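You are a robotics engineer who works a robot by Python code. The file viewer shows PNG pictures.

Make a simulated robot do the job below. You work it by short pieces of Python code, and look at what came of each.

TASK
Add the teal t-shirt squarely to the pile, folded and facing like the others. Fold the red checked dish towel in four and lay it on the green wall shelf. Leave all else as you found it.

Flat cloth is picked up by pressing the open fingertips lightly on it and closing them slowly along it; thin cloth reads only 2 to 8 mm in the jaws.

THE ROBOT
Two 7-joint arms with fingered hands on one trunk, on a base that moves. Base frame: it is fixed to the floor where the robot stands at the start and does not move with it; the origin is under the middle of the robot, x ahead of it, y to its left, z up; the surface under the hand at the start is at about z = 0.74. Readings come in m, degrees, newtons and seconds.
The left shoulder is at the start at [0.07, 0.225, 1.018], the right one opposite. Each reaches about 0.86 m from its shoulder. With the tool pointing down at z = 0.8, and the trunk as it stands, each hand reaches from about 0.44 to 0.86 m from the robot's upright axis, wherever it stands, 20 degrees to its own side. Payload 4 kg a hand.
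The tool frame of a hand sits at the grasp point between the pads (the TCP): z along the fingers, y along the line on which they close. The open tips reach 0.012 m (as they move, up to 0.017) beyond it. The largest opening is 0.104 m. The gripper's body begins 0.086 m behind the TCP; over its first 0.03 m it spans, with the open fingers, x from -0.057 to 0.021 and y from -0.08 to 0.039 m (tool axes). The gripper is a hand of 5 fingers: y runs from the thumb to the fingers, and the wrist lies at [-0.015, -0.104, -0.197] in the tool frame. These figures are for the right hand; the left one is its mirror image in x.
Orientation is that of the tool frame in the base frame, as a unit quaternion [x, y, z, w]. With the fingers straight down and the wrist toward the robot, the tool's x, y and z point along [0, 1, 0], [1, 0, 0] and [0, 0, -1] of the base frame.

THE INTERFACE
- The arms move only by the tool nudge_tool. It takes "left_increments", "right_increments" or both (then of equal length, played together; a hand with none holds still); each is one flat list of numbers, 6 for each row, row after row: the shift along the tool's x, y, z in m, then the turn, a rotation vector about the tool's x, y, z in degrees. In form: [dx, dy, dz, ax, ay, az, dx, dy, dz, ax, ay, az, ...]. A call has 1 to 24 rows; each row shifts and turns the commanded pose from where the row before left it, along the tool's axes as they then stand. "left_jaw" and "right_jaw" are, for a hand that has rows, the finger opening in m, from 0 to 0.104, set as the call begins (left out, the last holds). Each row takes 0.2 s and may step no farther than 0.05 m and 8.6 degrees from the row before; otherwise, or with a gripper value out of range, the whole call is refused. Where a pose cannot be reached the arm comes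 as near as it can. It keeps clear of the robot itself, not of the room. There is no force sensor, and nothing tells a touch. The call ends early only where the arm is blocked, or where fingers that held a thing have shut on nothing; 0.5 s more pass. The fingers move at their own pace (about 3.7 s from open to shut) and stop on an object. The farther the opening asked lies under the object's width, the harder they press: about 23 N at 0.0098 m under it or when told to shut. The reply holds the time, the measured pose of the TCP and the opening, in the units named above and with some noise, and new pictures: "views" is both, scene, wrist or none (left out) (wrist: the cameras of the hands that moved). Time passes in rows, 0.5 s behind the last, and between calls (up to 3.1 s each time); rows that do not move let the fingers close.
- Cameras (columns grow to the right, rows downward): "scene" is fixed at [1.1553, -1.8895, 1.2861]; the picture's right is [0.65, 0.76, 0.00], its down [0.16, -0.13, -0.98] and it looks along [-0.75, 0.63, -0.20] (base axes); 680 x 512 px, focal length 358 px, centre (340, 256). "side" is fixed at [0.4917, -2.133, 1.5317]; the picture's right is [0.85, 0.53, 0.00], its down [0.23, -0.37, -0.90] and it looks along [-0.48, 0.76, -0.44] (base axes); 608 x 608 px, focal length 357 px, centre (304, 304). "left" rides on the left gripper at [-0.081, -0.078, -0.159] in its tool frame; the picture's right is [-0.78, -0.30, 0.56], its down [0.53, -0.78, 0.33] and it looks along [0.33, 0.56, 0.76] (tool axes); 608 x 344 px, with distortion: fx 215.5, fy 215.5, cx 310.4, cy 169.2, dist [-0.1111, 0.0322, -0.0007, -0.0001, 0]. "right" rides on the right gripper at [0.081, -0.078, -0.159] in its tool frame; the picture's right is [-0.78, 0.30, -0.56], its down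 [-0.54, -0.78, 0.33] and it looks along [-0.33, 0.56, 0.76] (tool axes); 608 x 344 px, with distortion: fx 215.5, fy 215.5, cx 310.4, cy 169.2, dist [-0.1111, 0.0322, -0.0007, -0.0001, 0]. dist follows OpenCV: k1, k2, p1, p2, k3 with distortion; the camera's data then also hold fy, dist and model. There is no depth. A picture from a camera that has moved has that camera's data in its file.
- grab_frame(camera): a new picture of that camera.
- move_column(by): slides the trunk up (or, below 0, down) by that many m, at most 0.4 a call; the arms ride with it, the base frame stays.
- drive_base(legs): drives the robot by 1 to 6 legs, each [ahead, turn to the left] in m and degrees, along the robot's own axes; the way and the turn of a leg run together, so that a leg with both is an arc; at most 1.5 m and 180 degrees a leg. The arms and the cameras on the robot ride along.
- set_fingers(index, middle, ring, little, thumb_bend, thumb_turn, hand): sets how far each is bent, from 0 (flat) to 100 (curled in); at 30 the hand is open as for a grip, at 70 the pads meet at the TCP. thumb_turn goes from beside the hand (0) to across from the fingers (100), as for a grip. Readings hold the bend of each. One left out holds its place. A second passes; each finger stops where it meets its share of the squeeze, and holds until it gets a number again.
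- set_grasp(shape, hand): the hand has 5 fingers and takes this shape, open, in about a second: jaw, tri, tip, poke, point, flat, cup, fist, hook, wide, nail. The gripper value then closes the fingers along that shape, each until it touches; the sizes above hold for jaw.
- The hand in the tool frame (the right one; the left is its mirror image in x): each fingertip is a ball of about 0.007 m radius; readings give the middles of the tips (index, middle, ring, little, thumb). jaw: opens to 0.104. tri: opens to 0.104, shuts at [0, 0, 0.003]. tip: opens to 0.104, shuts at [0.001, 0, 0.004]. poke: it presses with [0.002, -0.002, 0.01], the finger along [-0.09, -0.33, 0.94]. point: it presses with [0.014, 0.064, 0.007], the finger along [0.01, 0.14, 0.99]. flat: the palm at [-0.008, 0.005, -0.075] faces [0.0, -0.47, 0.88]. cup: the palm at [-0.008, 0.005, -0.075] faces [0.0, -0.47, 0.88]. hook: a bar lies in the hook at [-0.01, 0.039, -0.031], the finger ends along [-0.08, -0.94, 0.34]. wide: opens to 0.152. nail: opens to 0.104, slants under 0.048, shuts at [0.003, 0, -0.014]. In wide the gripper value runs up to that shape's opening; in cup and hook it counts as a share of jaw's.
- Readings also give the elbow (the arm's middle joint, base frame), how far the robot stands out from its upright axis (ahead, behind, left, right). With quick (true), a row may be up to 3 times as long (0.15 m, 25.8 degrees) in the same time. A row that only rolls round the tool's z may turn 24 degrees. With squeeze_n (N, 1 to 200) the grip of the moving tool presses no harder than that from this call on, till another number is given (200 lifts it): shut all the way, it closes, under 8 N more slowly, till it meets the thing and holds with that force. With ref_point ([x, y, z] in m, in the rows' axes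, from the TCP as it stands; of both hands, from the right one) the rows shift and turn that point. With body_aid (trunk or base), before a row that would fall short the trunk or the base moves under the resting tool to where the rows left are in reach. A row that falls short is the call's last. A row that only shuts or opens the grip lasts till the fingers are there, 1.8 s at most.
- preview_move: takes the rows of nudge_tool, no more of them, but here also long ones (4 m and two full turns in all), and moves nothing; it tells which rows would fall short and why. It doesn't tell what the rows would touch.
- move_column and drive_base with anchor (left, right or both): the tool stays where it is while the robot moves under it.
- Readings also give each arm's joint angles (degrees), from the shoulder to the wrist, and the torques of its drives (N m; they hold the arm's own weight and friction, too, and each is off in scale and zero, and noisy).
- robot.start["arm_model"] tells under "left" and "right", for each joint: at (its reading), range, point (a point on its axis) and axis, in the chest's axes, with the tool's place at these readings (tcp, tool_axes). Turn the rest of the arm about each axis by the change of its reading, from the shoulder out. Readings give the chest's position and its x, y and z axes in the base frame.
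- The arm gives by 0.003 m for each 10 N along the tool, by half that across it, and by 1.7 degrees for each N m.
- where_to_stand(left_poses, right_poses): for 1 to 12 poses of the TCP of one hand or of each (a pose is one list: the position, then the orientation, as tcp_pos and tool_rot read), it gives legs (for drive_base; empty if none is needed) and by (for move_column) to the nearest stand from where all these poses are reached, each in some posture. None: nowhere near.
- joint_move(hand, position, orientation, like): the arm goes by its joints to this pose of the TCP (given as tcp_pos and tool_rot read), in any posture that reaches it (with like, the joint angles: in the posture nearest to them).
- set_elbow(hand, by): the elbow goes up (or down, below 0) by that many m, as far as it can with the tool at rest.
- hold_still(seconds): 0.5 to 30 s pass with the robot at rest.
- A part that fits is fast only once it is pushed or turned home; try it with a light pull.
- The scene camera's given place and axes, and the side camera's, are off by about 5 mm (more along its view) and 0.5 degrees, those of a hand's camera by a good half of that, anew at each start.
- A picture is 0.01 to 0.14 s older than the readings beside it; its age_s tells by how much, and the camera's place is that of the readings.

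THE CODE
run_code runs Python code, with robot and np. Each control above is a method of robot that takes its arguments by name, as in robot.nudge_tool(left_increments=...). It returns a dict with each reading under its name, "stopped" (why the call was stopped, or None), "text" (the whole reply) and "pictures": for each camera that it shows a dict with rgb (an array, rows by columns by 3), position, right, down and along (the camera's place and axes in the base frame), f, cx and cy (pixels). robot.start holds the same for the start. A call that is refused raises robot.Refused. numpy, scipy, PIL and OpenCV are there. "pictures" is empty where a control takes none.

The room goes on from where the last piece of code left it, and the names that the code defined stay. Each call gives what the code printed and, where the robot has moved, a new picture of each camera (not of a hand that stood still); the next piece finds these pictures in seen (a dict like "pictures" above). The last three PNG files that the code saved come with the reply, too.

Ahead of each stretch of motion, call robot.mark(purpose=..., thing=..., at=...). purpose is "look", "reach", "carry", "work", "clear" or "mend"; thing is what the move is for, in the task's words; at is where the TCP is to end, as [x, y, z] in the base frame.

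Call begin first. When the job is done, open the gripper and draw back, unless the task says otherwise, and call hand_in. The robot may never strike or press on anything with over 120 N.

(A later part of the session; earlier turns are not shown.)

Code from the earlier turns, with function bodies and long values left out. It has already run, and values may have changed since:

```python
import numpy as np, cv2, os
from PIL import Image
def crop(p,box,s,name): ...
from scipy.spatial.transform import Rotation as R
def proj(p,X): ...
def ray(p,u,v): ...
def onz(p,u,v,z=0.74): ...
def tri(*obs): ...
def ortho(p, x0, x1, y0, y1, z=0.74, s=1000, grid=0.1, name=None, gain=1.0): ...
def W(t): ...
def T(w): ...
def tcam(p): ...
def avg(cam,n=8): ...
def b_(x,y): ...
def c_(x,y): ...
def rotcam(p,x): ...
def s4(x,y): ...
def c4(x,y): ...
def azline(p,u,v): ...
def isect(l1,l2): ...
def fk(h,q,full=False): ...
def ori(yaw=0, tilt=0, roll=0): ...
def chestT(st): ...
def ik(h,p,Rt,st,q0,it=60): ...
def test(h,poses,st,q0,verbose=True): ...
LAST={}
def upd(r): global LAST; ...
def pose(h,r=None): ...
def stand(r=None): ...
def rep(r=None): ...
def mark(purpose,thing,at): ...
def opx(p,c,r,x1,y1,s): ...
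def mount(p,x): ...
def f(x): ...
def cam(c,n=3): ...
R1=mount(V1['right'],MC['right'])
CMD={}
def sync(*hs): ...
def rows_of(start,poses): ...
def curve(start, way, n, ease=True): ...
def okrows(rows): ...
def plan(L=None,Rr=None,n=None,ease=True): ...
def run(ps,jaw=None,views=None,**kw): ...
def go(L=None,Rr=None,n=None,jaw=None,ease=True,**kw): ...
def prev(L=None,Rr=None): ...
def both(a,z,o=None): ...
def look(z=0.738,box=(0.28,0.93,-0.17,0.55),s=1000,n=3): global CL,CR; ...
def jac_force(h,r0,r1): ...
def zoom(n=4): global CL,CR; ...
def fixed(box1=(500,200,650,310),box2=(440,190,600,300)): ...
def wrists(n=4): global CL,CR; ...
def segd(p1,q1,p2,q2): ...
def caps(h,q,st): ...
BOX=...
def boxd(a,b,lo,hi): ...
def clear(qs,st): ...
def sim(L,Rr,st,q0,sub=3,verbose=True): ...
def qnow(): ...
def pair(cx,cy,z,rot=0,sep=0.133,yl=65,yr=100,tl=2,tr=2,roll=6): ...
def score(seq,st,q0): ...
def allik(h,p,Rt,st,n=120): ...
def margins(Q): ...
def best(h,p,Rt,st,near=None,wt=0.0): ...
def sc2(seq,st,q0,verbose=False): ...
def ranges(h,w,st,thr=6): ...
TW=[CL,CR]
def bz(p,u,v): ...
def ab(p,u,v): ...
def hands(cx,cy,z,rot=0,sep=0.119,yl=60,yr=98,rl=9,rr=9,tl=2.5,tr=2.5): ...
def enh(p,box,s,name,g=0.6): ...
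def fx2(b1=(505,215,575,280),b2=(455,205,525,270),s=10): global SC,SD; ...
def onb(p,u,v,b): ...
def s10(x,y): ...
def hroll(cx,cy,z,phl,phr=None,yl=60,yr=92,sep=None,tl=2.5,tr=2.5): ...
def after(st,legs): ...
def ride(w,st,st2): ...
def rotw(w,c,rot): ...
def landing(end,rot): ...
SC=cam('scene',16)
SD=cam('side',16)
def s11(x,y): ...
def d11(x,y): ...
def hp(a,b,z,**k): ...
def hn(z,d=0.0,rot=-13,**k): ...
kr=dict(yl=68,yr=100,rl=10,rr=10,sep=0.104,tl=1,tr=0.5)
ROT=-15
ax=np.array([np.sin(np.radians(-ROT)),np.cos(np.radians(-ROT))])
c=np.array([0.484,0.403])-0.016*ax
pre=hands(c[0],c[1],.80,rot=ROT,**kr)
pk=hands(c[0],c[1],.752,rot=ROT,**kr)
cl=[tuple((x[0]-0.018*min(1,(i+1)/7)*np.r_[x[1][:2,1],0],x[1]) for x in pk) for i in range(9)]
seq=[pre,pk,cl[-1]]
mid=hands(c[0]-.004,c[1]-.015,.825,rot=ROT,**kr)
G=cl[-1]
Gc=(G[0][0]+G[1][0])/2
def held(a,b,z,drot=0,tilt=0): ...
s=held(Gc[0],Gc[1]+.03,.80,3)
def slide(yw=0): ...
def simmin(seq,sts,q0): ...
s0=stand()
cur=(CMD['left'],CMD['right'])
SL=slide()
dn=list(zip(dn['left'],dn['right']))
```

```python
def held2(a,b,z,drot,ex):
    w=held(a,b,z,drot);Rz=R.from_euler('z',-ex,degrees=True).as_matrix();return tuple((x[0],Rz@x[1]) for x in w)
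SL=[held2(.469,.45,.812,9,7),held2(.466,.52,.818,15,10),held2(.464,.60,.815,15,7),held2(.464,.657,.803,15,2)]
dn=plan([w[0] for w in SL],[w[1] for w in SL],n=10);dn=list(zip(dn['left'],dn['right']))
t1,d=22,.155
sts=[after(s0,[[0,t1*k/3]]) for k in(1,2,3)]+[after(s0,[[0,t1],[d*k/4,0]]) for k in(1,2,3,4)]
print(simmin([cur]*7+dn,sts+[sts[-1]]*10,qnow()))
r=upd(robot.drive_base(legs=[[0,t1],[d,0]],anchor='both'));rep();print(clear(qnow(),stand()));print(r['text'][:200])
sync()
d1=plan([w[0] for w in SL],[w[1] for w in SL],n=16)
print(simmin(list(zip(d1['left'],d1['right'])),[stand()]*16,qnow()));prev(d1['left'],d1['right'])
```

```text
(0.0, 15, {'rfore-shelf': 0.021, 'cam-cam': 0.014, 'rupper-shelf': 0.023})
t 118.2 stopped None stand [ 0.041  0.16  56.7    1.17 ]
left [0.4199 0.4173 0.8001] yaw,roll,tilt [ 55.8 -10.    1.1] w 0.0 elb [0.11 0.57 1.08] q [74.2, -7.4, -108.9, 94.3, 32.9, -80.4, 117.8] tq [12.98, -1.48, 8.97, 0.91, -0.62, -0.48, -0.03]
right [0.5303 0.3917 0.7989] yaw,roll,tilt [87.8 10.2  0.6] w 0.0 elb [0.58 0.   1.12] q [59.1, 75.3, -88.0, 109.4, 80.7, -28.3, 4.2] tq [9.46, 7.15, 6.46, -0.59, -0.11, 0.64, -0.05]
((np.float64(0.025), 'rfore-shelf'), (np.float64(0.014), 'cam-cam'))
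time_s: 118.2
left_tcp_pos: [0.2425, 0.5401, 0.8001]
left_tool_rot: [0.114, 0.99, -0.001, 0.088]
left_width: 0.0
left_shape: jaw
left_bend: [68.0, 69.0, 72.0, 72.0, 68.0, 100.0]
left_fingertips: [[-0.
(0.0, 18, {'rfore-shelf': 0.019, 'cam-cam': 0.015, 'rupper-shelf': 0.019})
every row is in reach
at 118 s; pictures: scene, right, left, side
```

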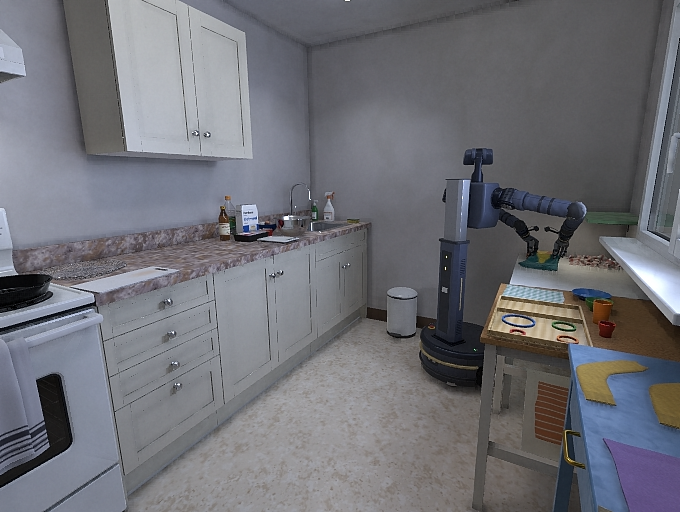

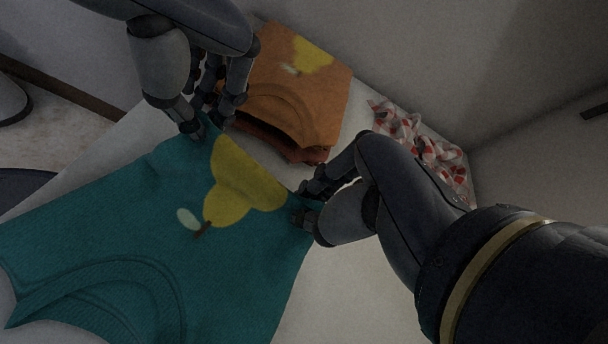

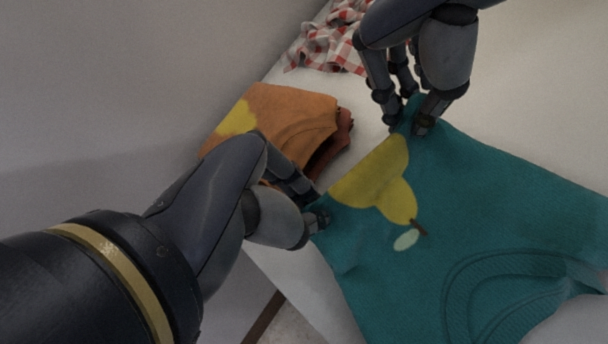

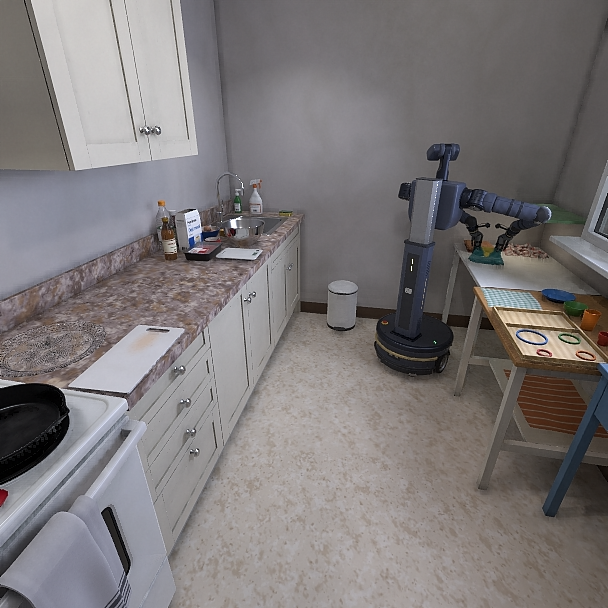

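```python
mark('carry','teal t-shirt',SL[-1][0][0])
run(d1);rep();print(clear(qnow(),stand()))
fx2((515,235,570,270),(455,225,510,260),13);wrists()
look(z=0.79,box=(0.30,0.65,0.42,0.76),s=1800)
```

```text
t 121.8 stopped None stand [ 0.041  0.16  56.7    1.17 ]
left [0.4071 0.6566 0.8036] yaw,roll,tilt [65.8 -9.7  1. ] w 0.0 elb [0.02 0.63 1.07] q [73.5, 11.3, -98.3, 78.9, 36.1, -64.9, 96.8] tq [15.23, 0.76, 8.47, 0.46, -1.2, -0.39, -0.02]
right [0.5197 0.6562 0.8037] yaw,roll,tilt [97.9  9.8  0.4] w 0.0 elb [0.53 0.26 1.06] q [67.7, 27.5, -79.1, 55.5, 95.9, -45.9, -21.0] tq [19.86, 3.62, 5.22, -0.53, -0.19, 0.99, 0.01]
((np.float64(0.031), 'rfore-shelf'), (np.float64(0.012), 'cam-cam'))
at 122 s; pictures: scene, right, left, side, c.png, b.png, a.png
```

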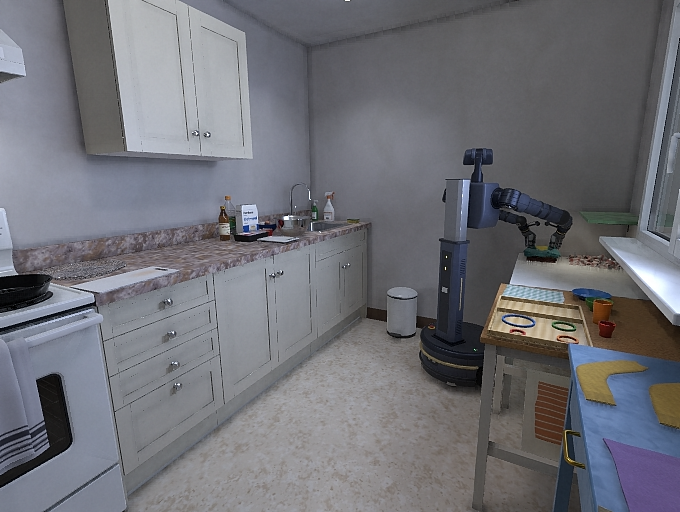

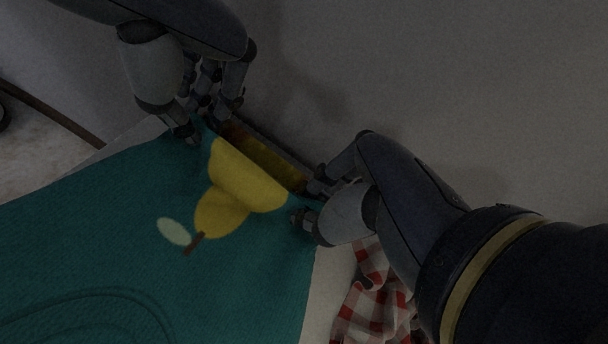

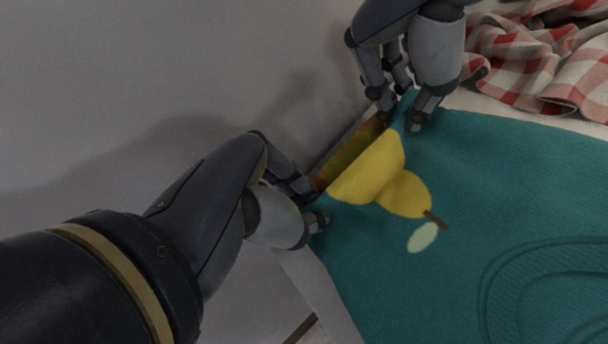

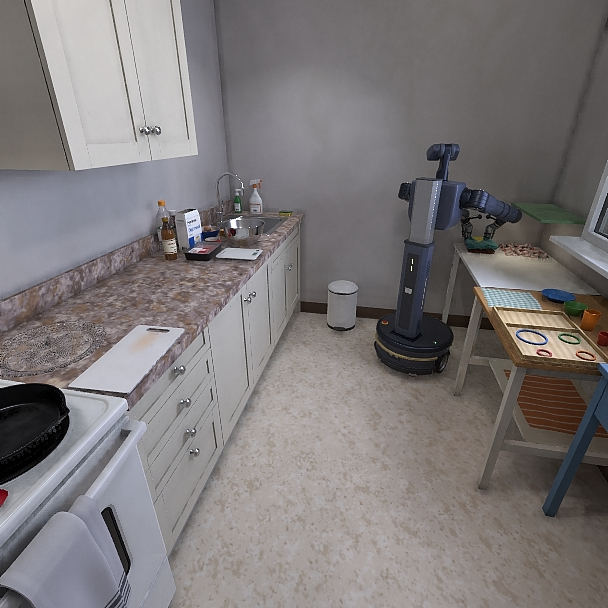

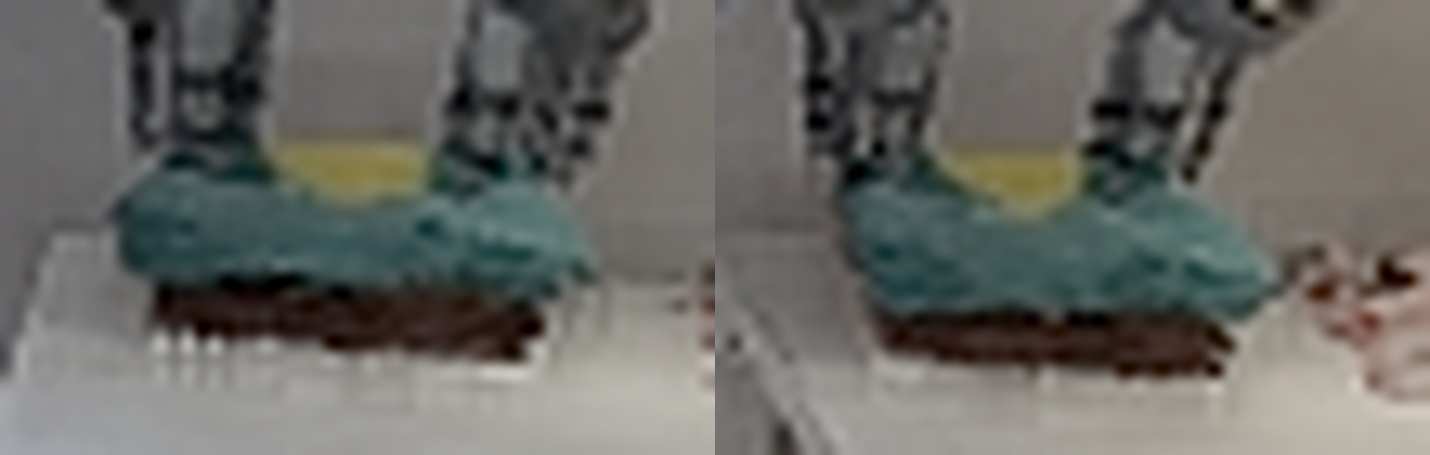

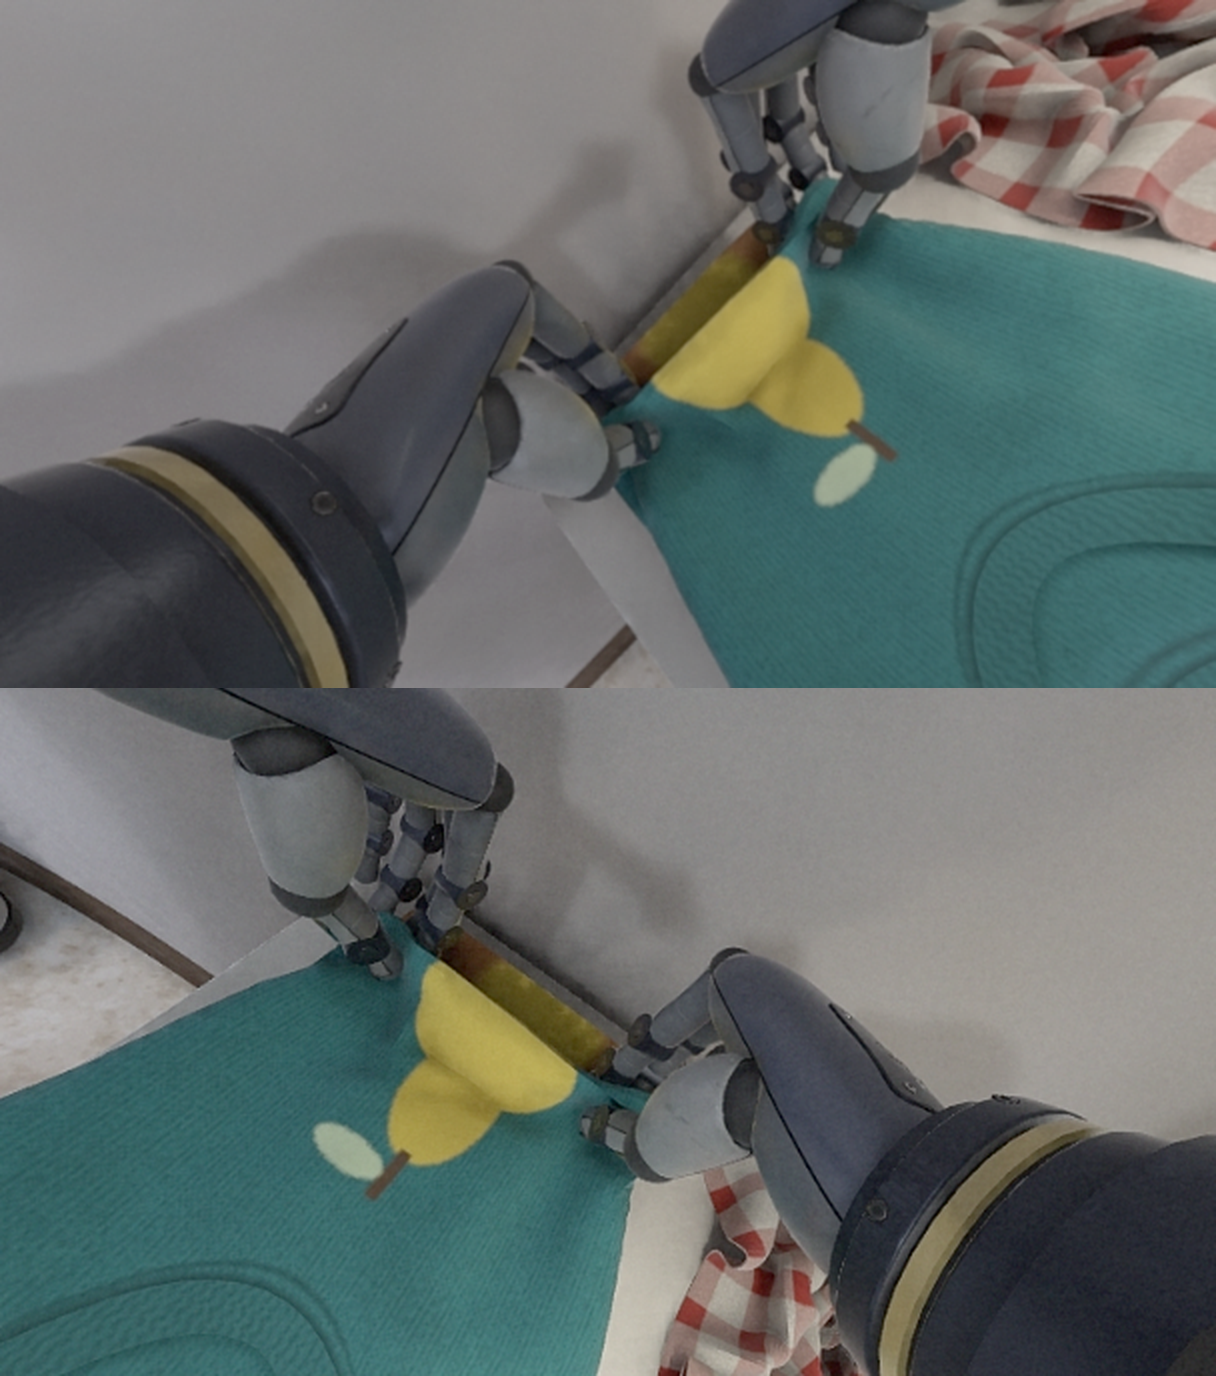

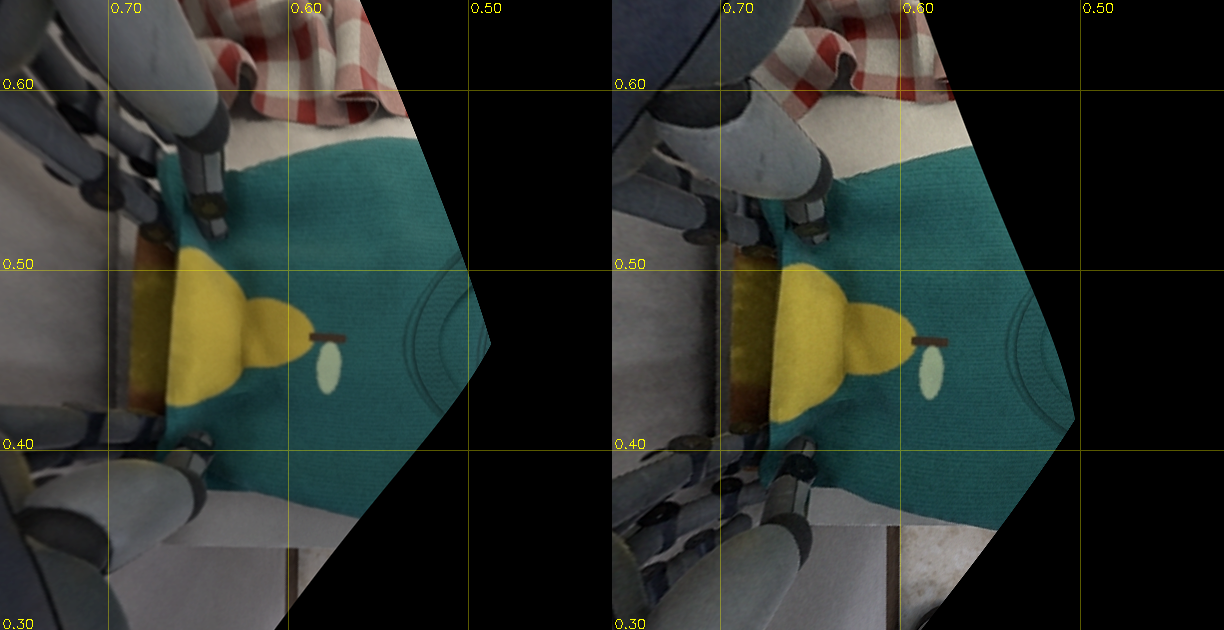

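```python
rep()
print(CMD)
```

```text
t 121.8 stopped None stand [ 0.041  0.16  56.7    1.17 ]
left [0.4071 0.6566 0.8036] yaw,roll,tilt [65.8 -9.7  1. ] w 0.0 elb [0.02 0.63 1.07] q [73.5, 11.3, -98.3, 78.9, 36.1, -64.9, 96.8] tq [15.23, 0.76, 8.47, 0.46, -1.2, -0.39, -0.02]
right [0.5197 0.6562 0.8037] yaw,roll,tilt [97.9  9.8  0.4] w 0.0 elb [0.53 0.26 1.06] q [67.7, 27.5, -79.1, 55.5, 95.9, -45.9, -21.0] tq [19.86, 3.62, 5.22, -0.53, -0.19, 0.99, 0.01]
{'left': (array([0.4071, 0.6575, 0.803 ]), array([[-0.8997,  0.4039,  0.1657],
       [ 0.4006,  0.9146, -0.0547],
       [-0.1736,  0.0172, -0.9847]])), 'right': (array([0.5209, 0.6565, 0.803 ]), array([[-0.9752, -0.1377, -0.1732],
       [-0.1371,  0.9904, -0.0155],
       [ 0.1736,  0.0086, -0.9848]]))}
at 122 s; pictures: none, as the robot has not moved
```

```python
wrists(); fx2()
Image.fromarray(np.vstack([np.pad(SC['rgb'],((0,0),(0,0),(0,0))), np.pad(SD['rgb'],((0,0),(0,72),(0,0)))])).save('a.png')
print(BOX)
```

```text
{'table': ([0.32, -2, 0.7], [0.93, 0.75, 0.74]), 'wall': ([-3, 0.741, 0], [2, 2, 3]), 'back': ([0.93, -3, 0], [2, 2, 3]), 'shelf': ([0.648, 0.16, 1.037], [0.95, 0.75, 1.06]), 'sill': ([0.708, -1.5, 0.943], [0.95, 0.115, 0.98])}
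at 122 s; pictures: b.png, c.png, a.png
```

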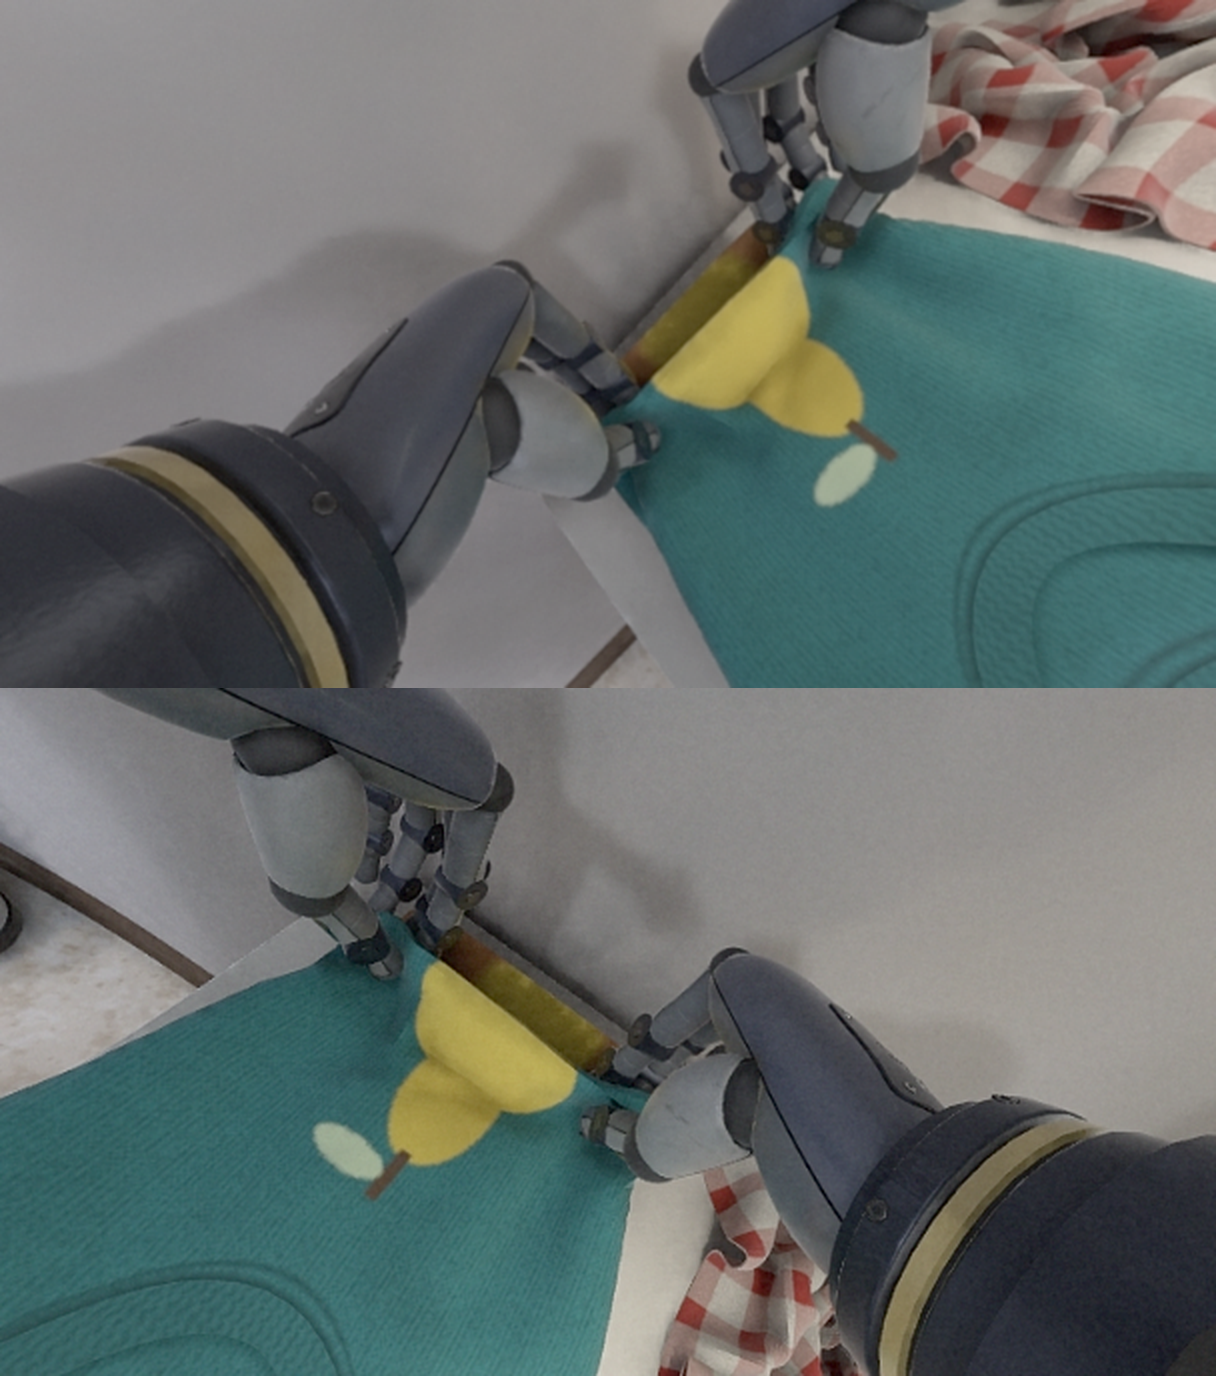

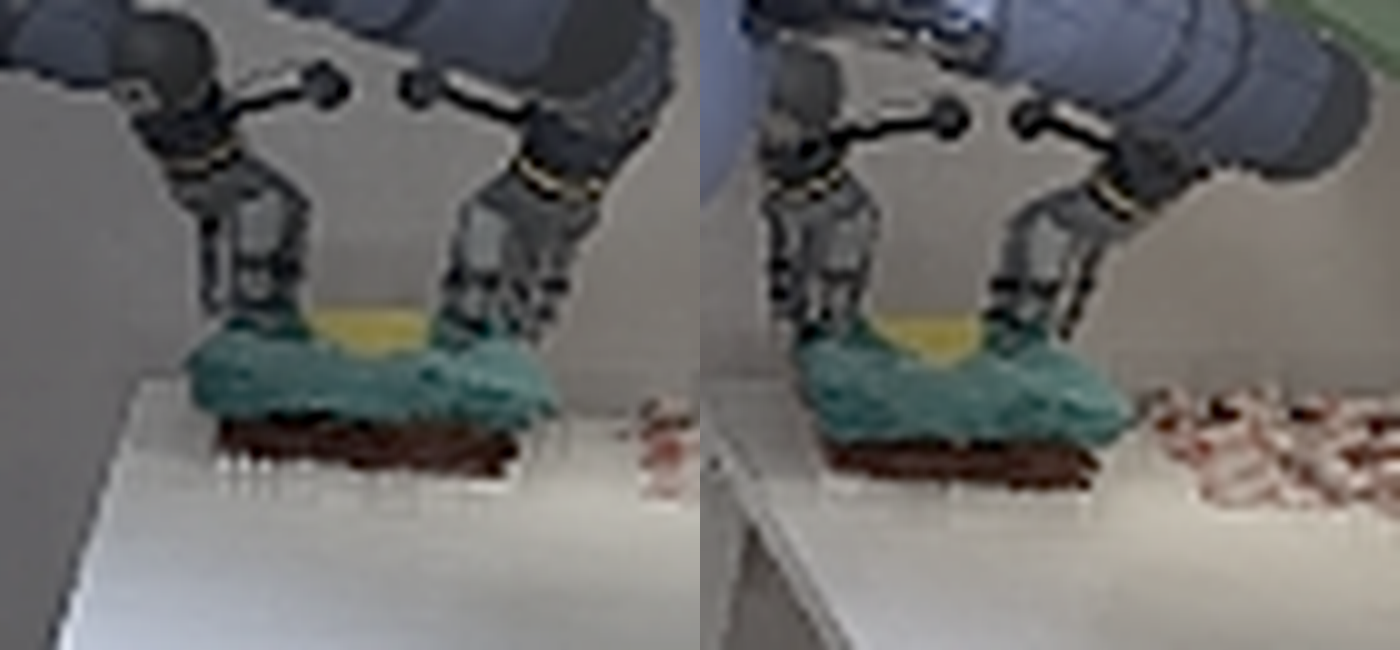

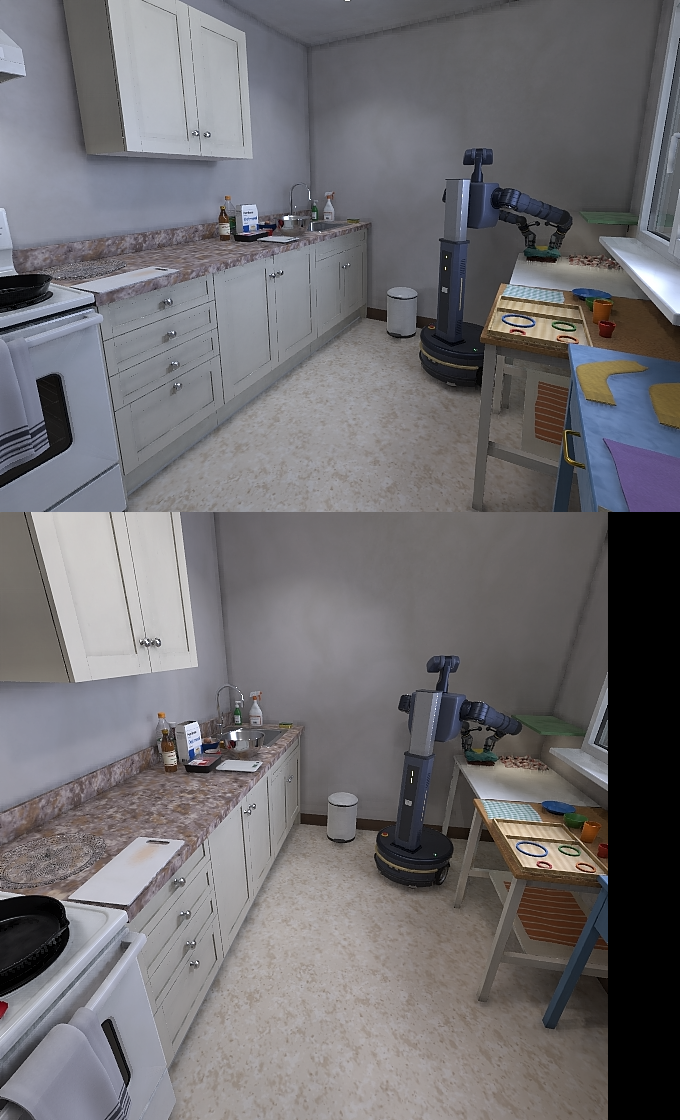

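```python
st=stand();q0=qnow()
seq=[held2(.464,.664,.810,15,2),held2(.464,.664,.83,15,2),held2(.462,.655,.86,13,2),held2(.46,.63,.89,10,2)]
_=sim([w[0] for w in seq],[w[1] for w in seq],st,q0)
```

```text
l e0.000/0 m35(j2) el[0.02 0.63 1.08] | r e0.000/0 m49(j2) el[0.53 0.27 1.06] |  ((np.float64(0.025), 'lhand-wall'), (np.float64(0.015), 'cam-cam'))
   l e0.000/0 m36(j2) el[0.02 0.64 1.09] | r e0.000/0 m50(j2) el[0.53 0.26 1.07] |  ((np.float64(0.02), 'rfore-shelf'), (np.float64(0.015), 'cam-cam'))
   l e0.000/0 m37(j2) el[0.01 0.64 1.1 ] | r e0.000/0 m54(j2) el[0.55 0.24 1.09] |  ((np.float64(0.023), 'rfore-shelf'), (np.float64(0.015), 'cam-cam'))
   l e0.000/0 m38(j2) el[0.01 0.65 1.12] | r e0.000/0 m61(j2) el[0.57 0.21 1.1 ] |  ((np.float64(0.034), 'rfore-shelf'), (np.float64(0.015), 'cam-cam'))
at 122 s; pictures: none, as the robot has not moved
```

```python
mark('clear','teal t-shirt',[.46,.63,.89])
w=seq[0]
r=go([w[0]],[w[1]],n=6,jaw=0.04)
r=go([x[0] for x in seq[1:]],[x[1] for x in seq[1:]],n=7)
rep(); wrists(); fx2()
look(z=0.79,box=(0.30,0.66,0.38,0.75),s=1800)
```

```text
t 125.2 stopped None stand [ 0.041  0.16  56.7    1.169]
left [0.4034 0.6355 0.8898] yaw,roll,tilt [ 61.1 -10.    1. ] w 0.0414 elb [0.01 0.65 1.12] q [81.1, 14.8, -94.3, 90.0, 43.2, -71.0, 92.5] tq [16.62, -0.64, 11.04, 0.73, -1.08, 0.18, 0.1]
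right [0.5161 0.6243 0.8901] yaw,roll,tilt [92.9 10.1  0.4] w 0.0418 elb [0.57 0.21 1.11] q [75.8, 38.9, -82.4, 76.2, 89.6, -48.6, 0.2] tq [18.26, 1.93, 7.07, 0.05, 0.14, 0.91, 0.06]
at 125 s; pictures: scene, right, left, side, b.png, c.png, a.png
```

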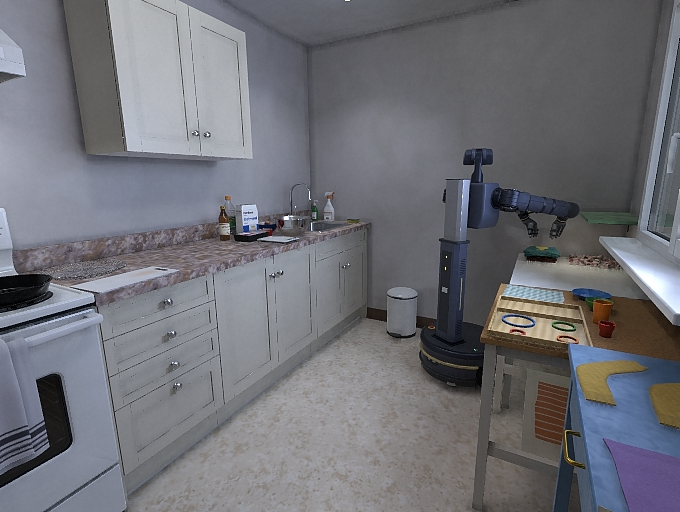

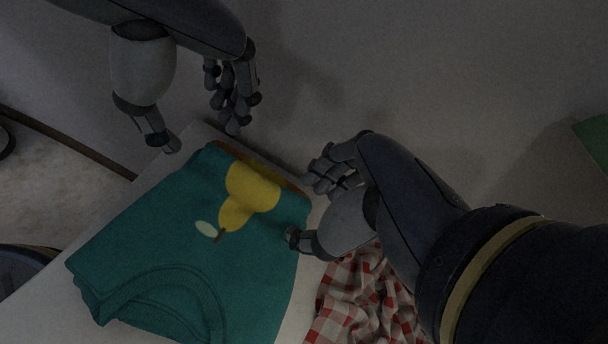

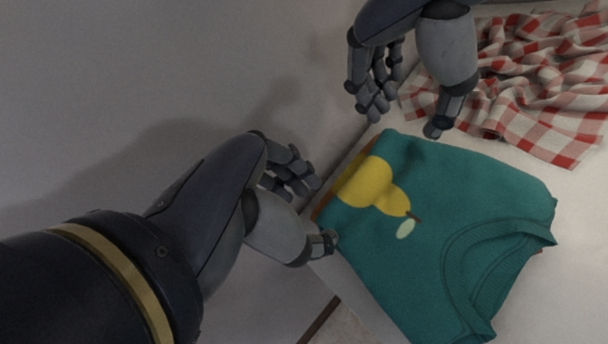

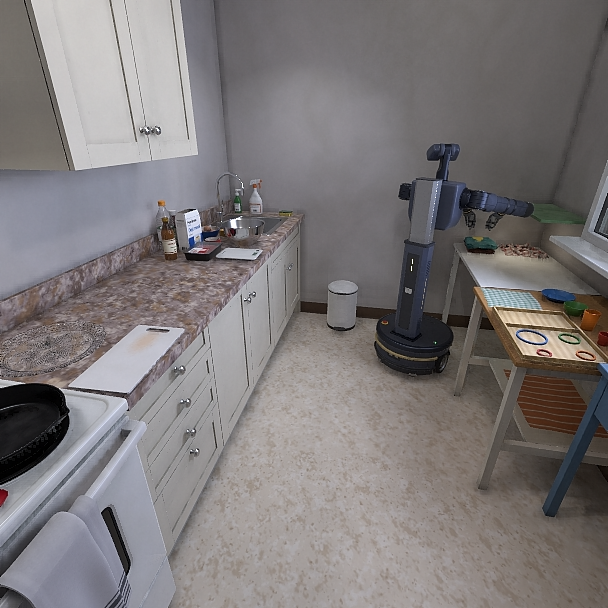

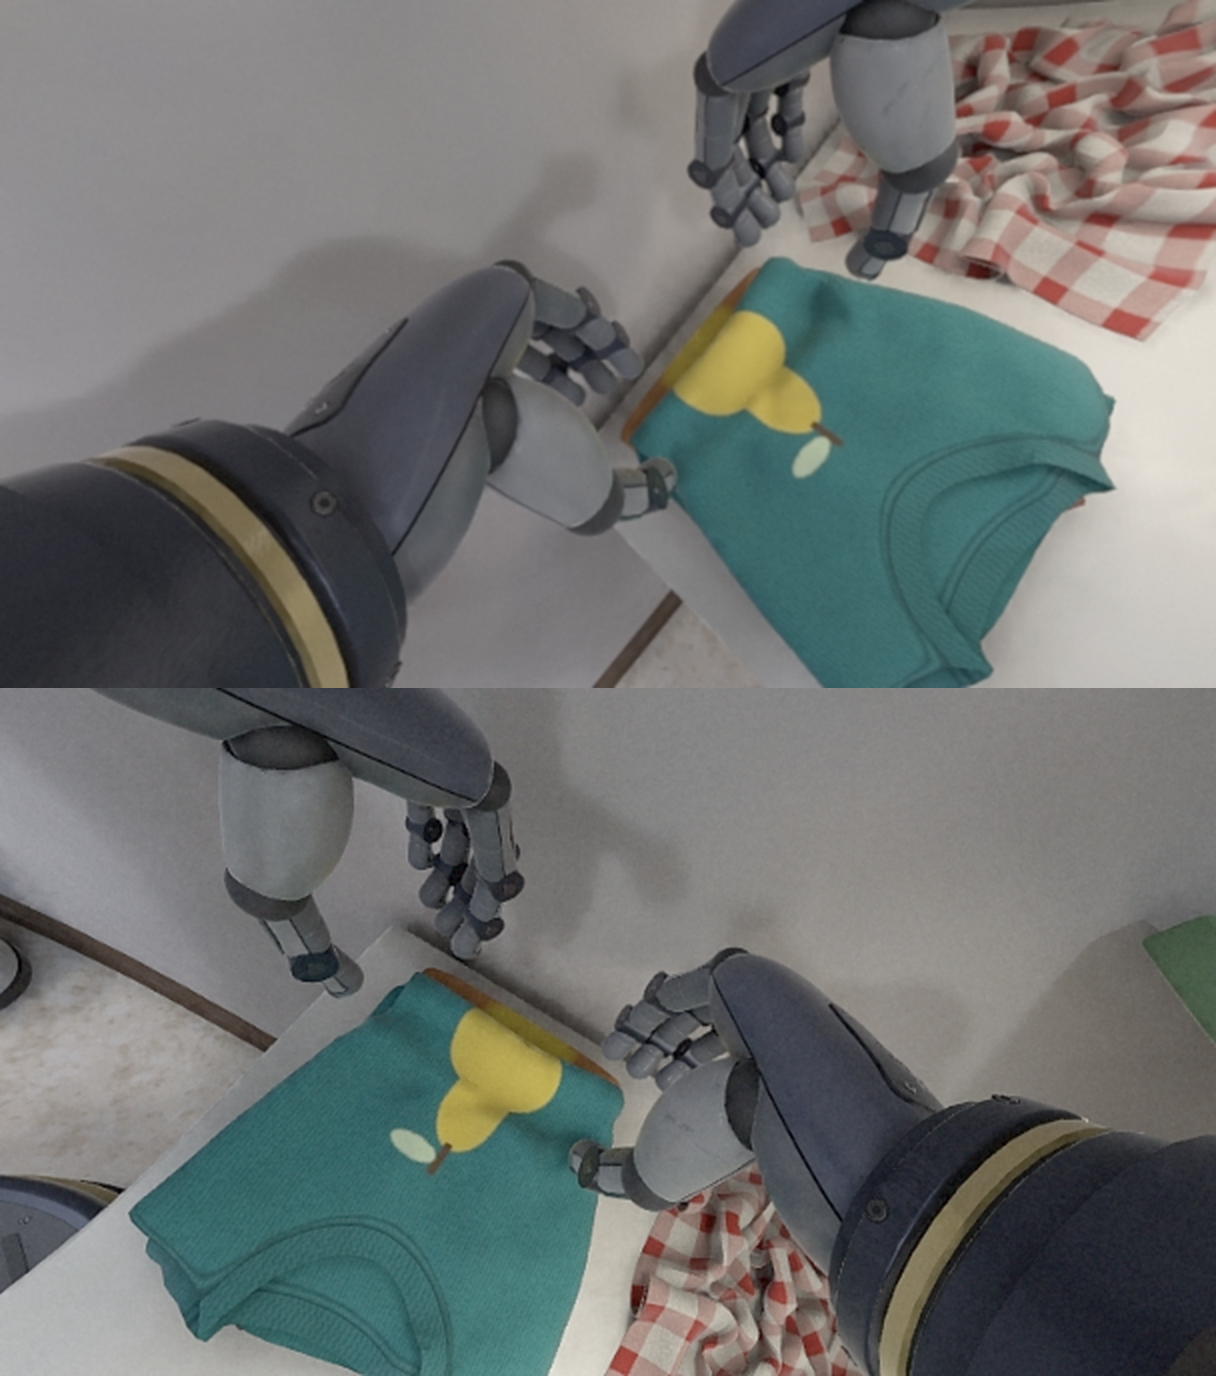

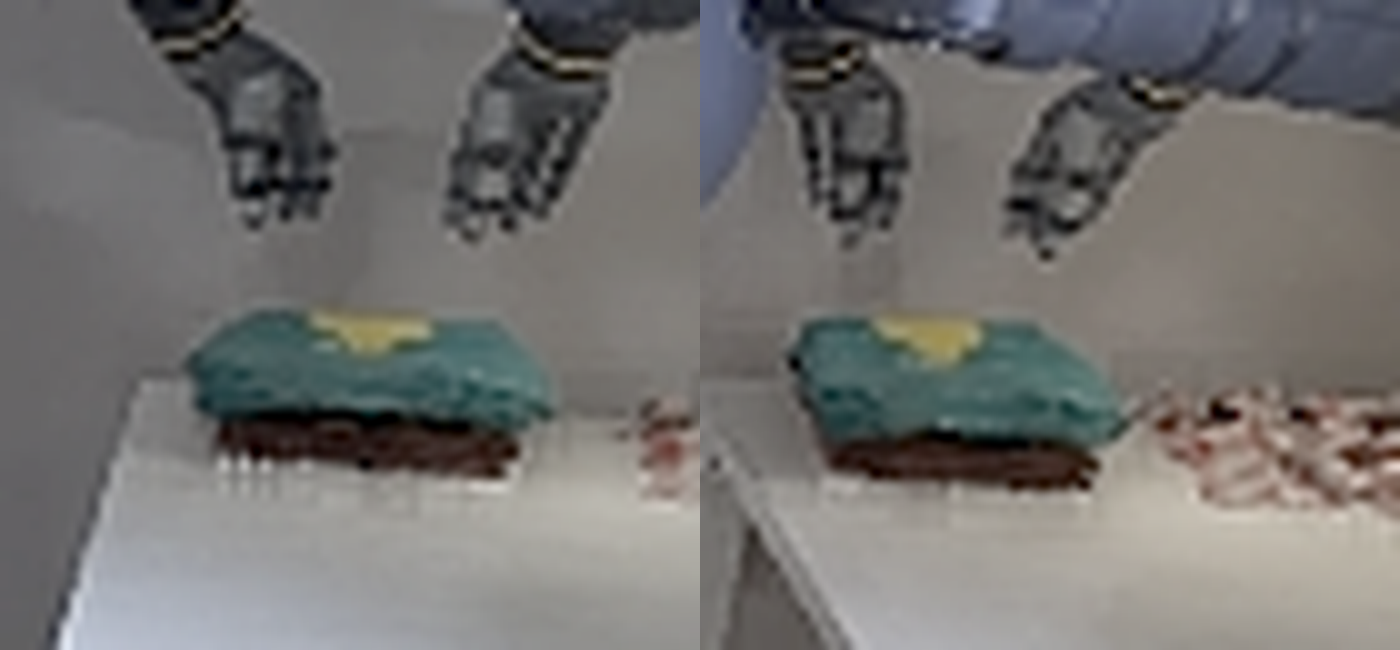

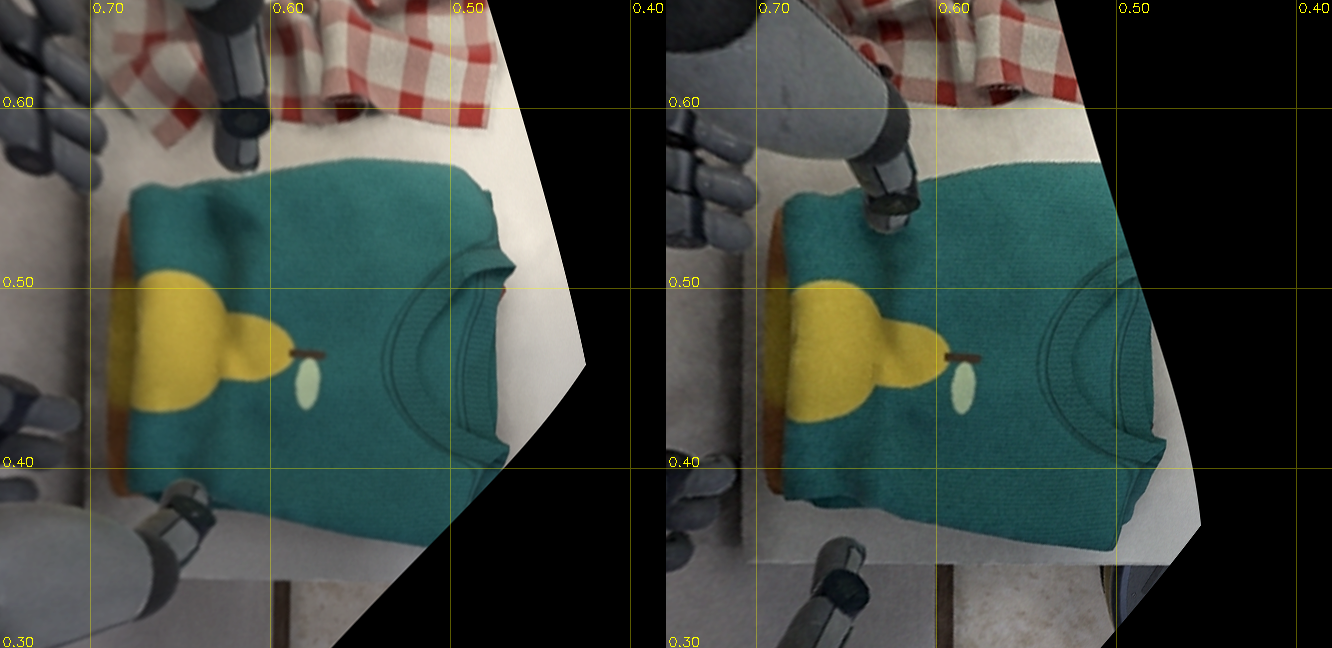

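```python
print(type(R1),type(TW), (R1.keys() if isinstance(R1,dict) else len(R1)), (TW.keys() if isinstance(TW,dict) else len(TW)))
CL=cam('left',10);CR=cam('right',10)
SH_L,SH_R=CL,CR
enh(CL,(380,0,608,185),6,'a.png',0.75)
o=[ortho(p,0.57,0.94,0.40,0.75,z=0.745,s=2000,gain=g) for p,g in((CL,1.3),(R1,1.6))]
Image.fromarray(np.hstack(o)).save('b.png')
```

```text
<class 'dict'> <class 'list'> dict_keys(['position', 'right', 'down', 'along', 'f', 'cx', 'cy', 'fy', 'dist', 'model', 'age_s', 'rgb']) 2
at 125 s; pictures: a.png, b.png
```

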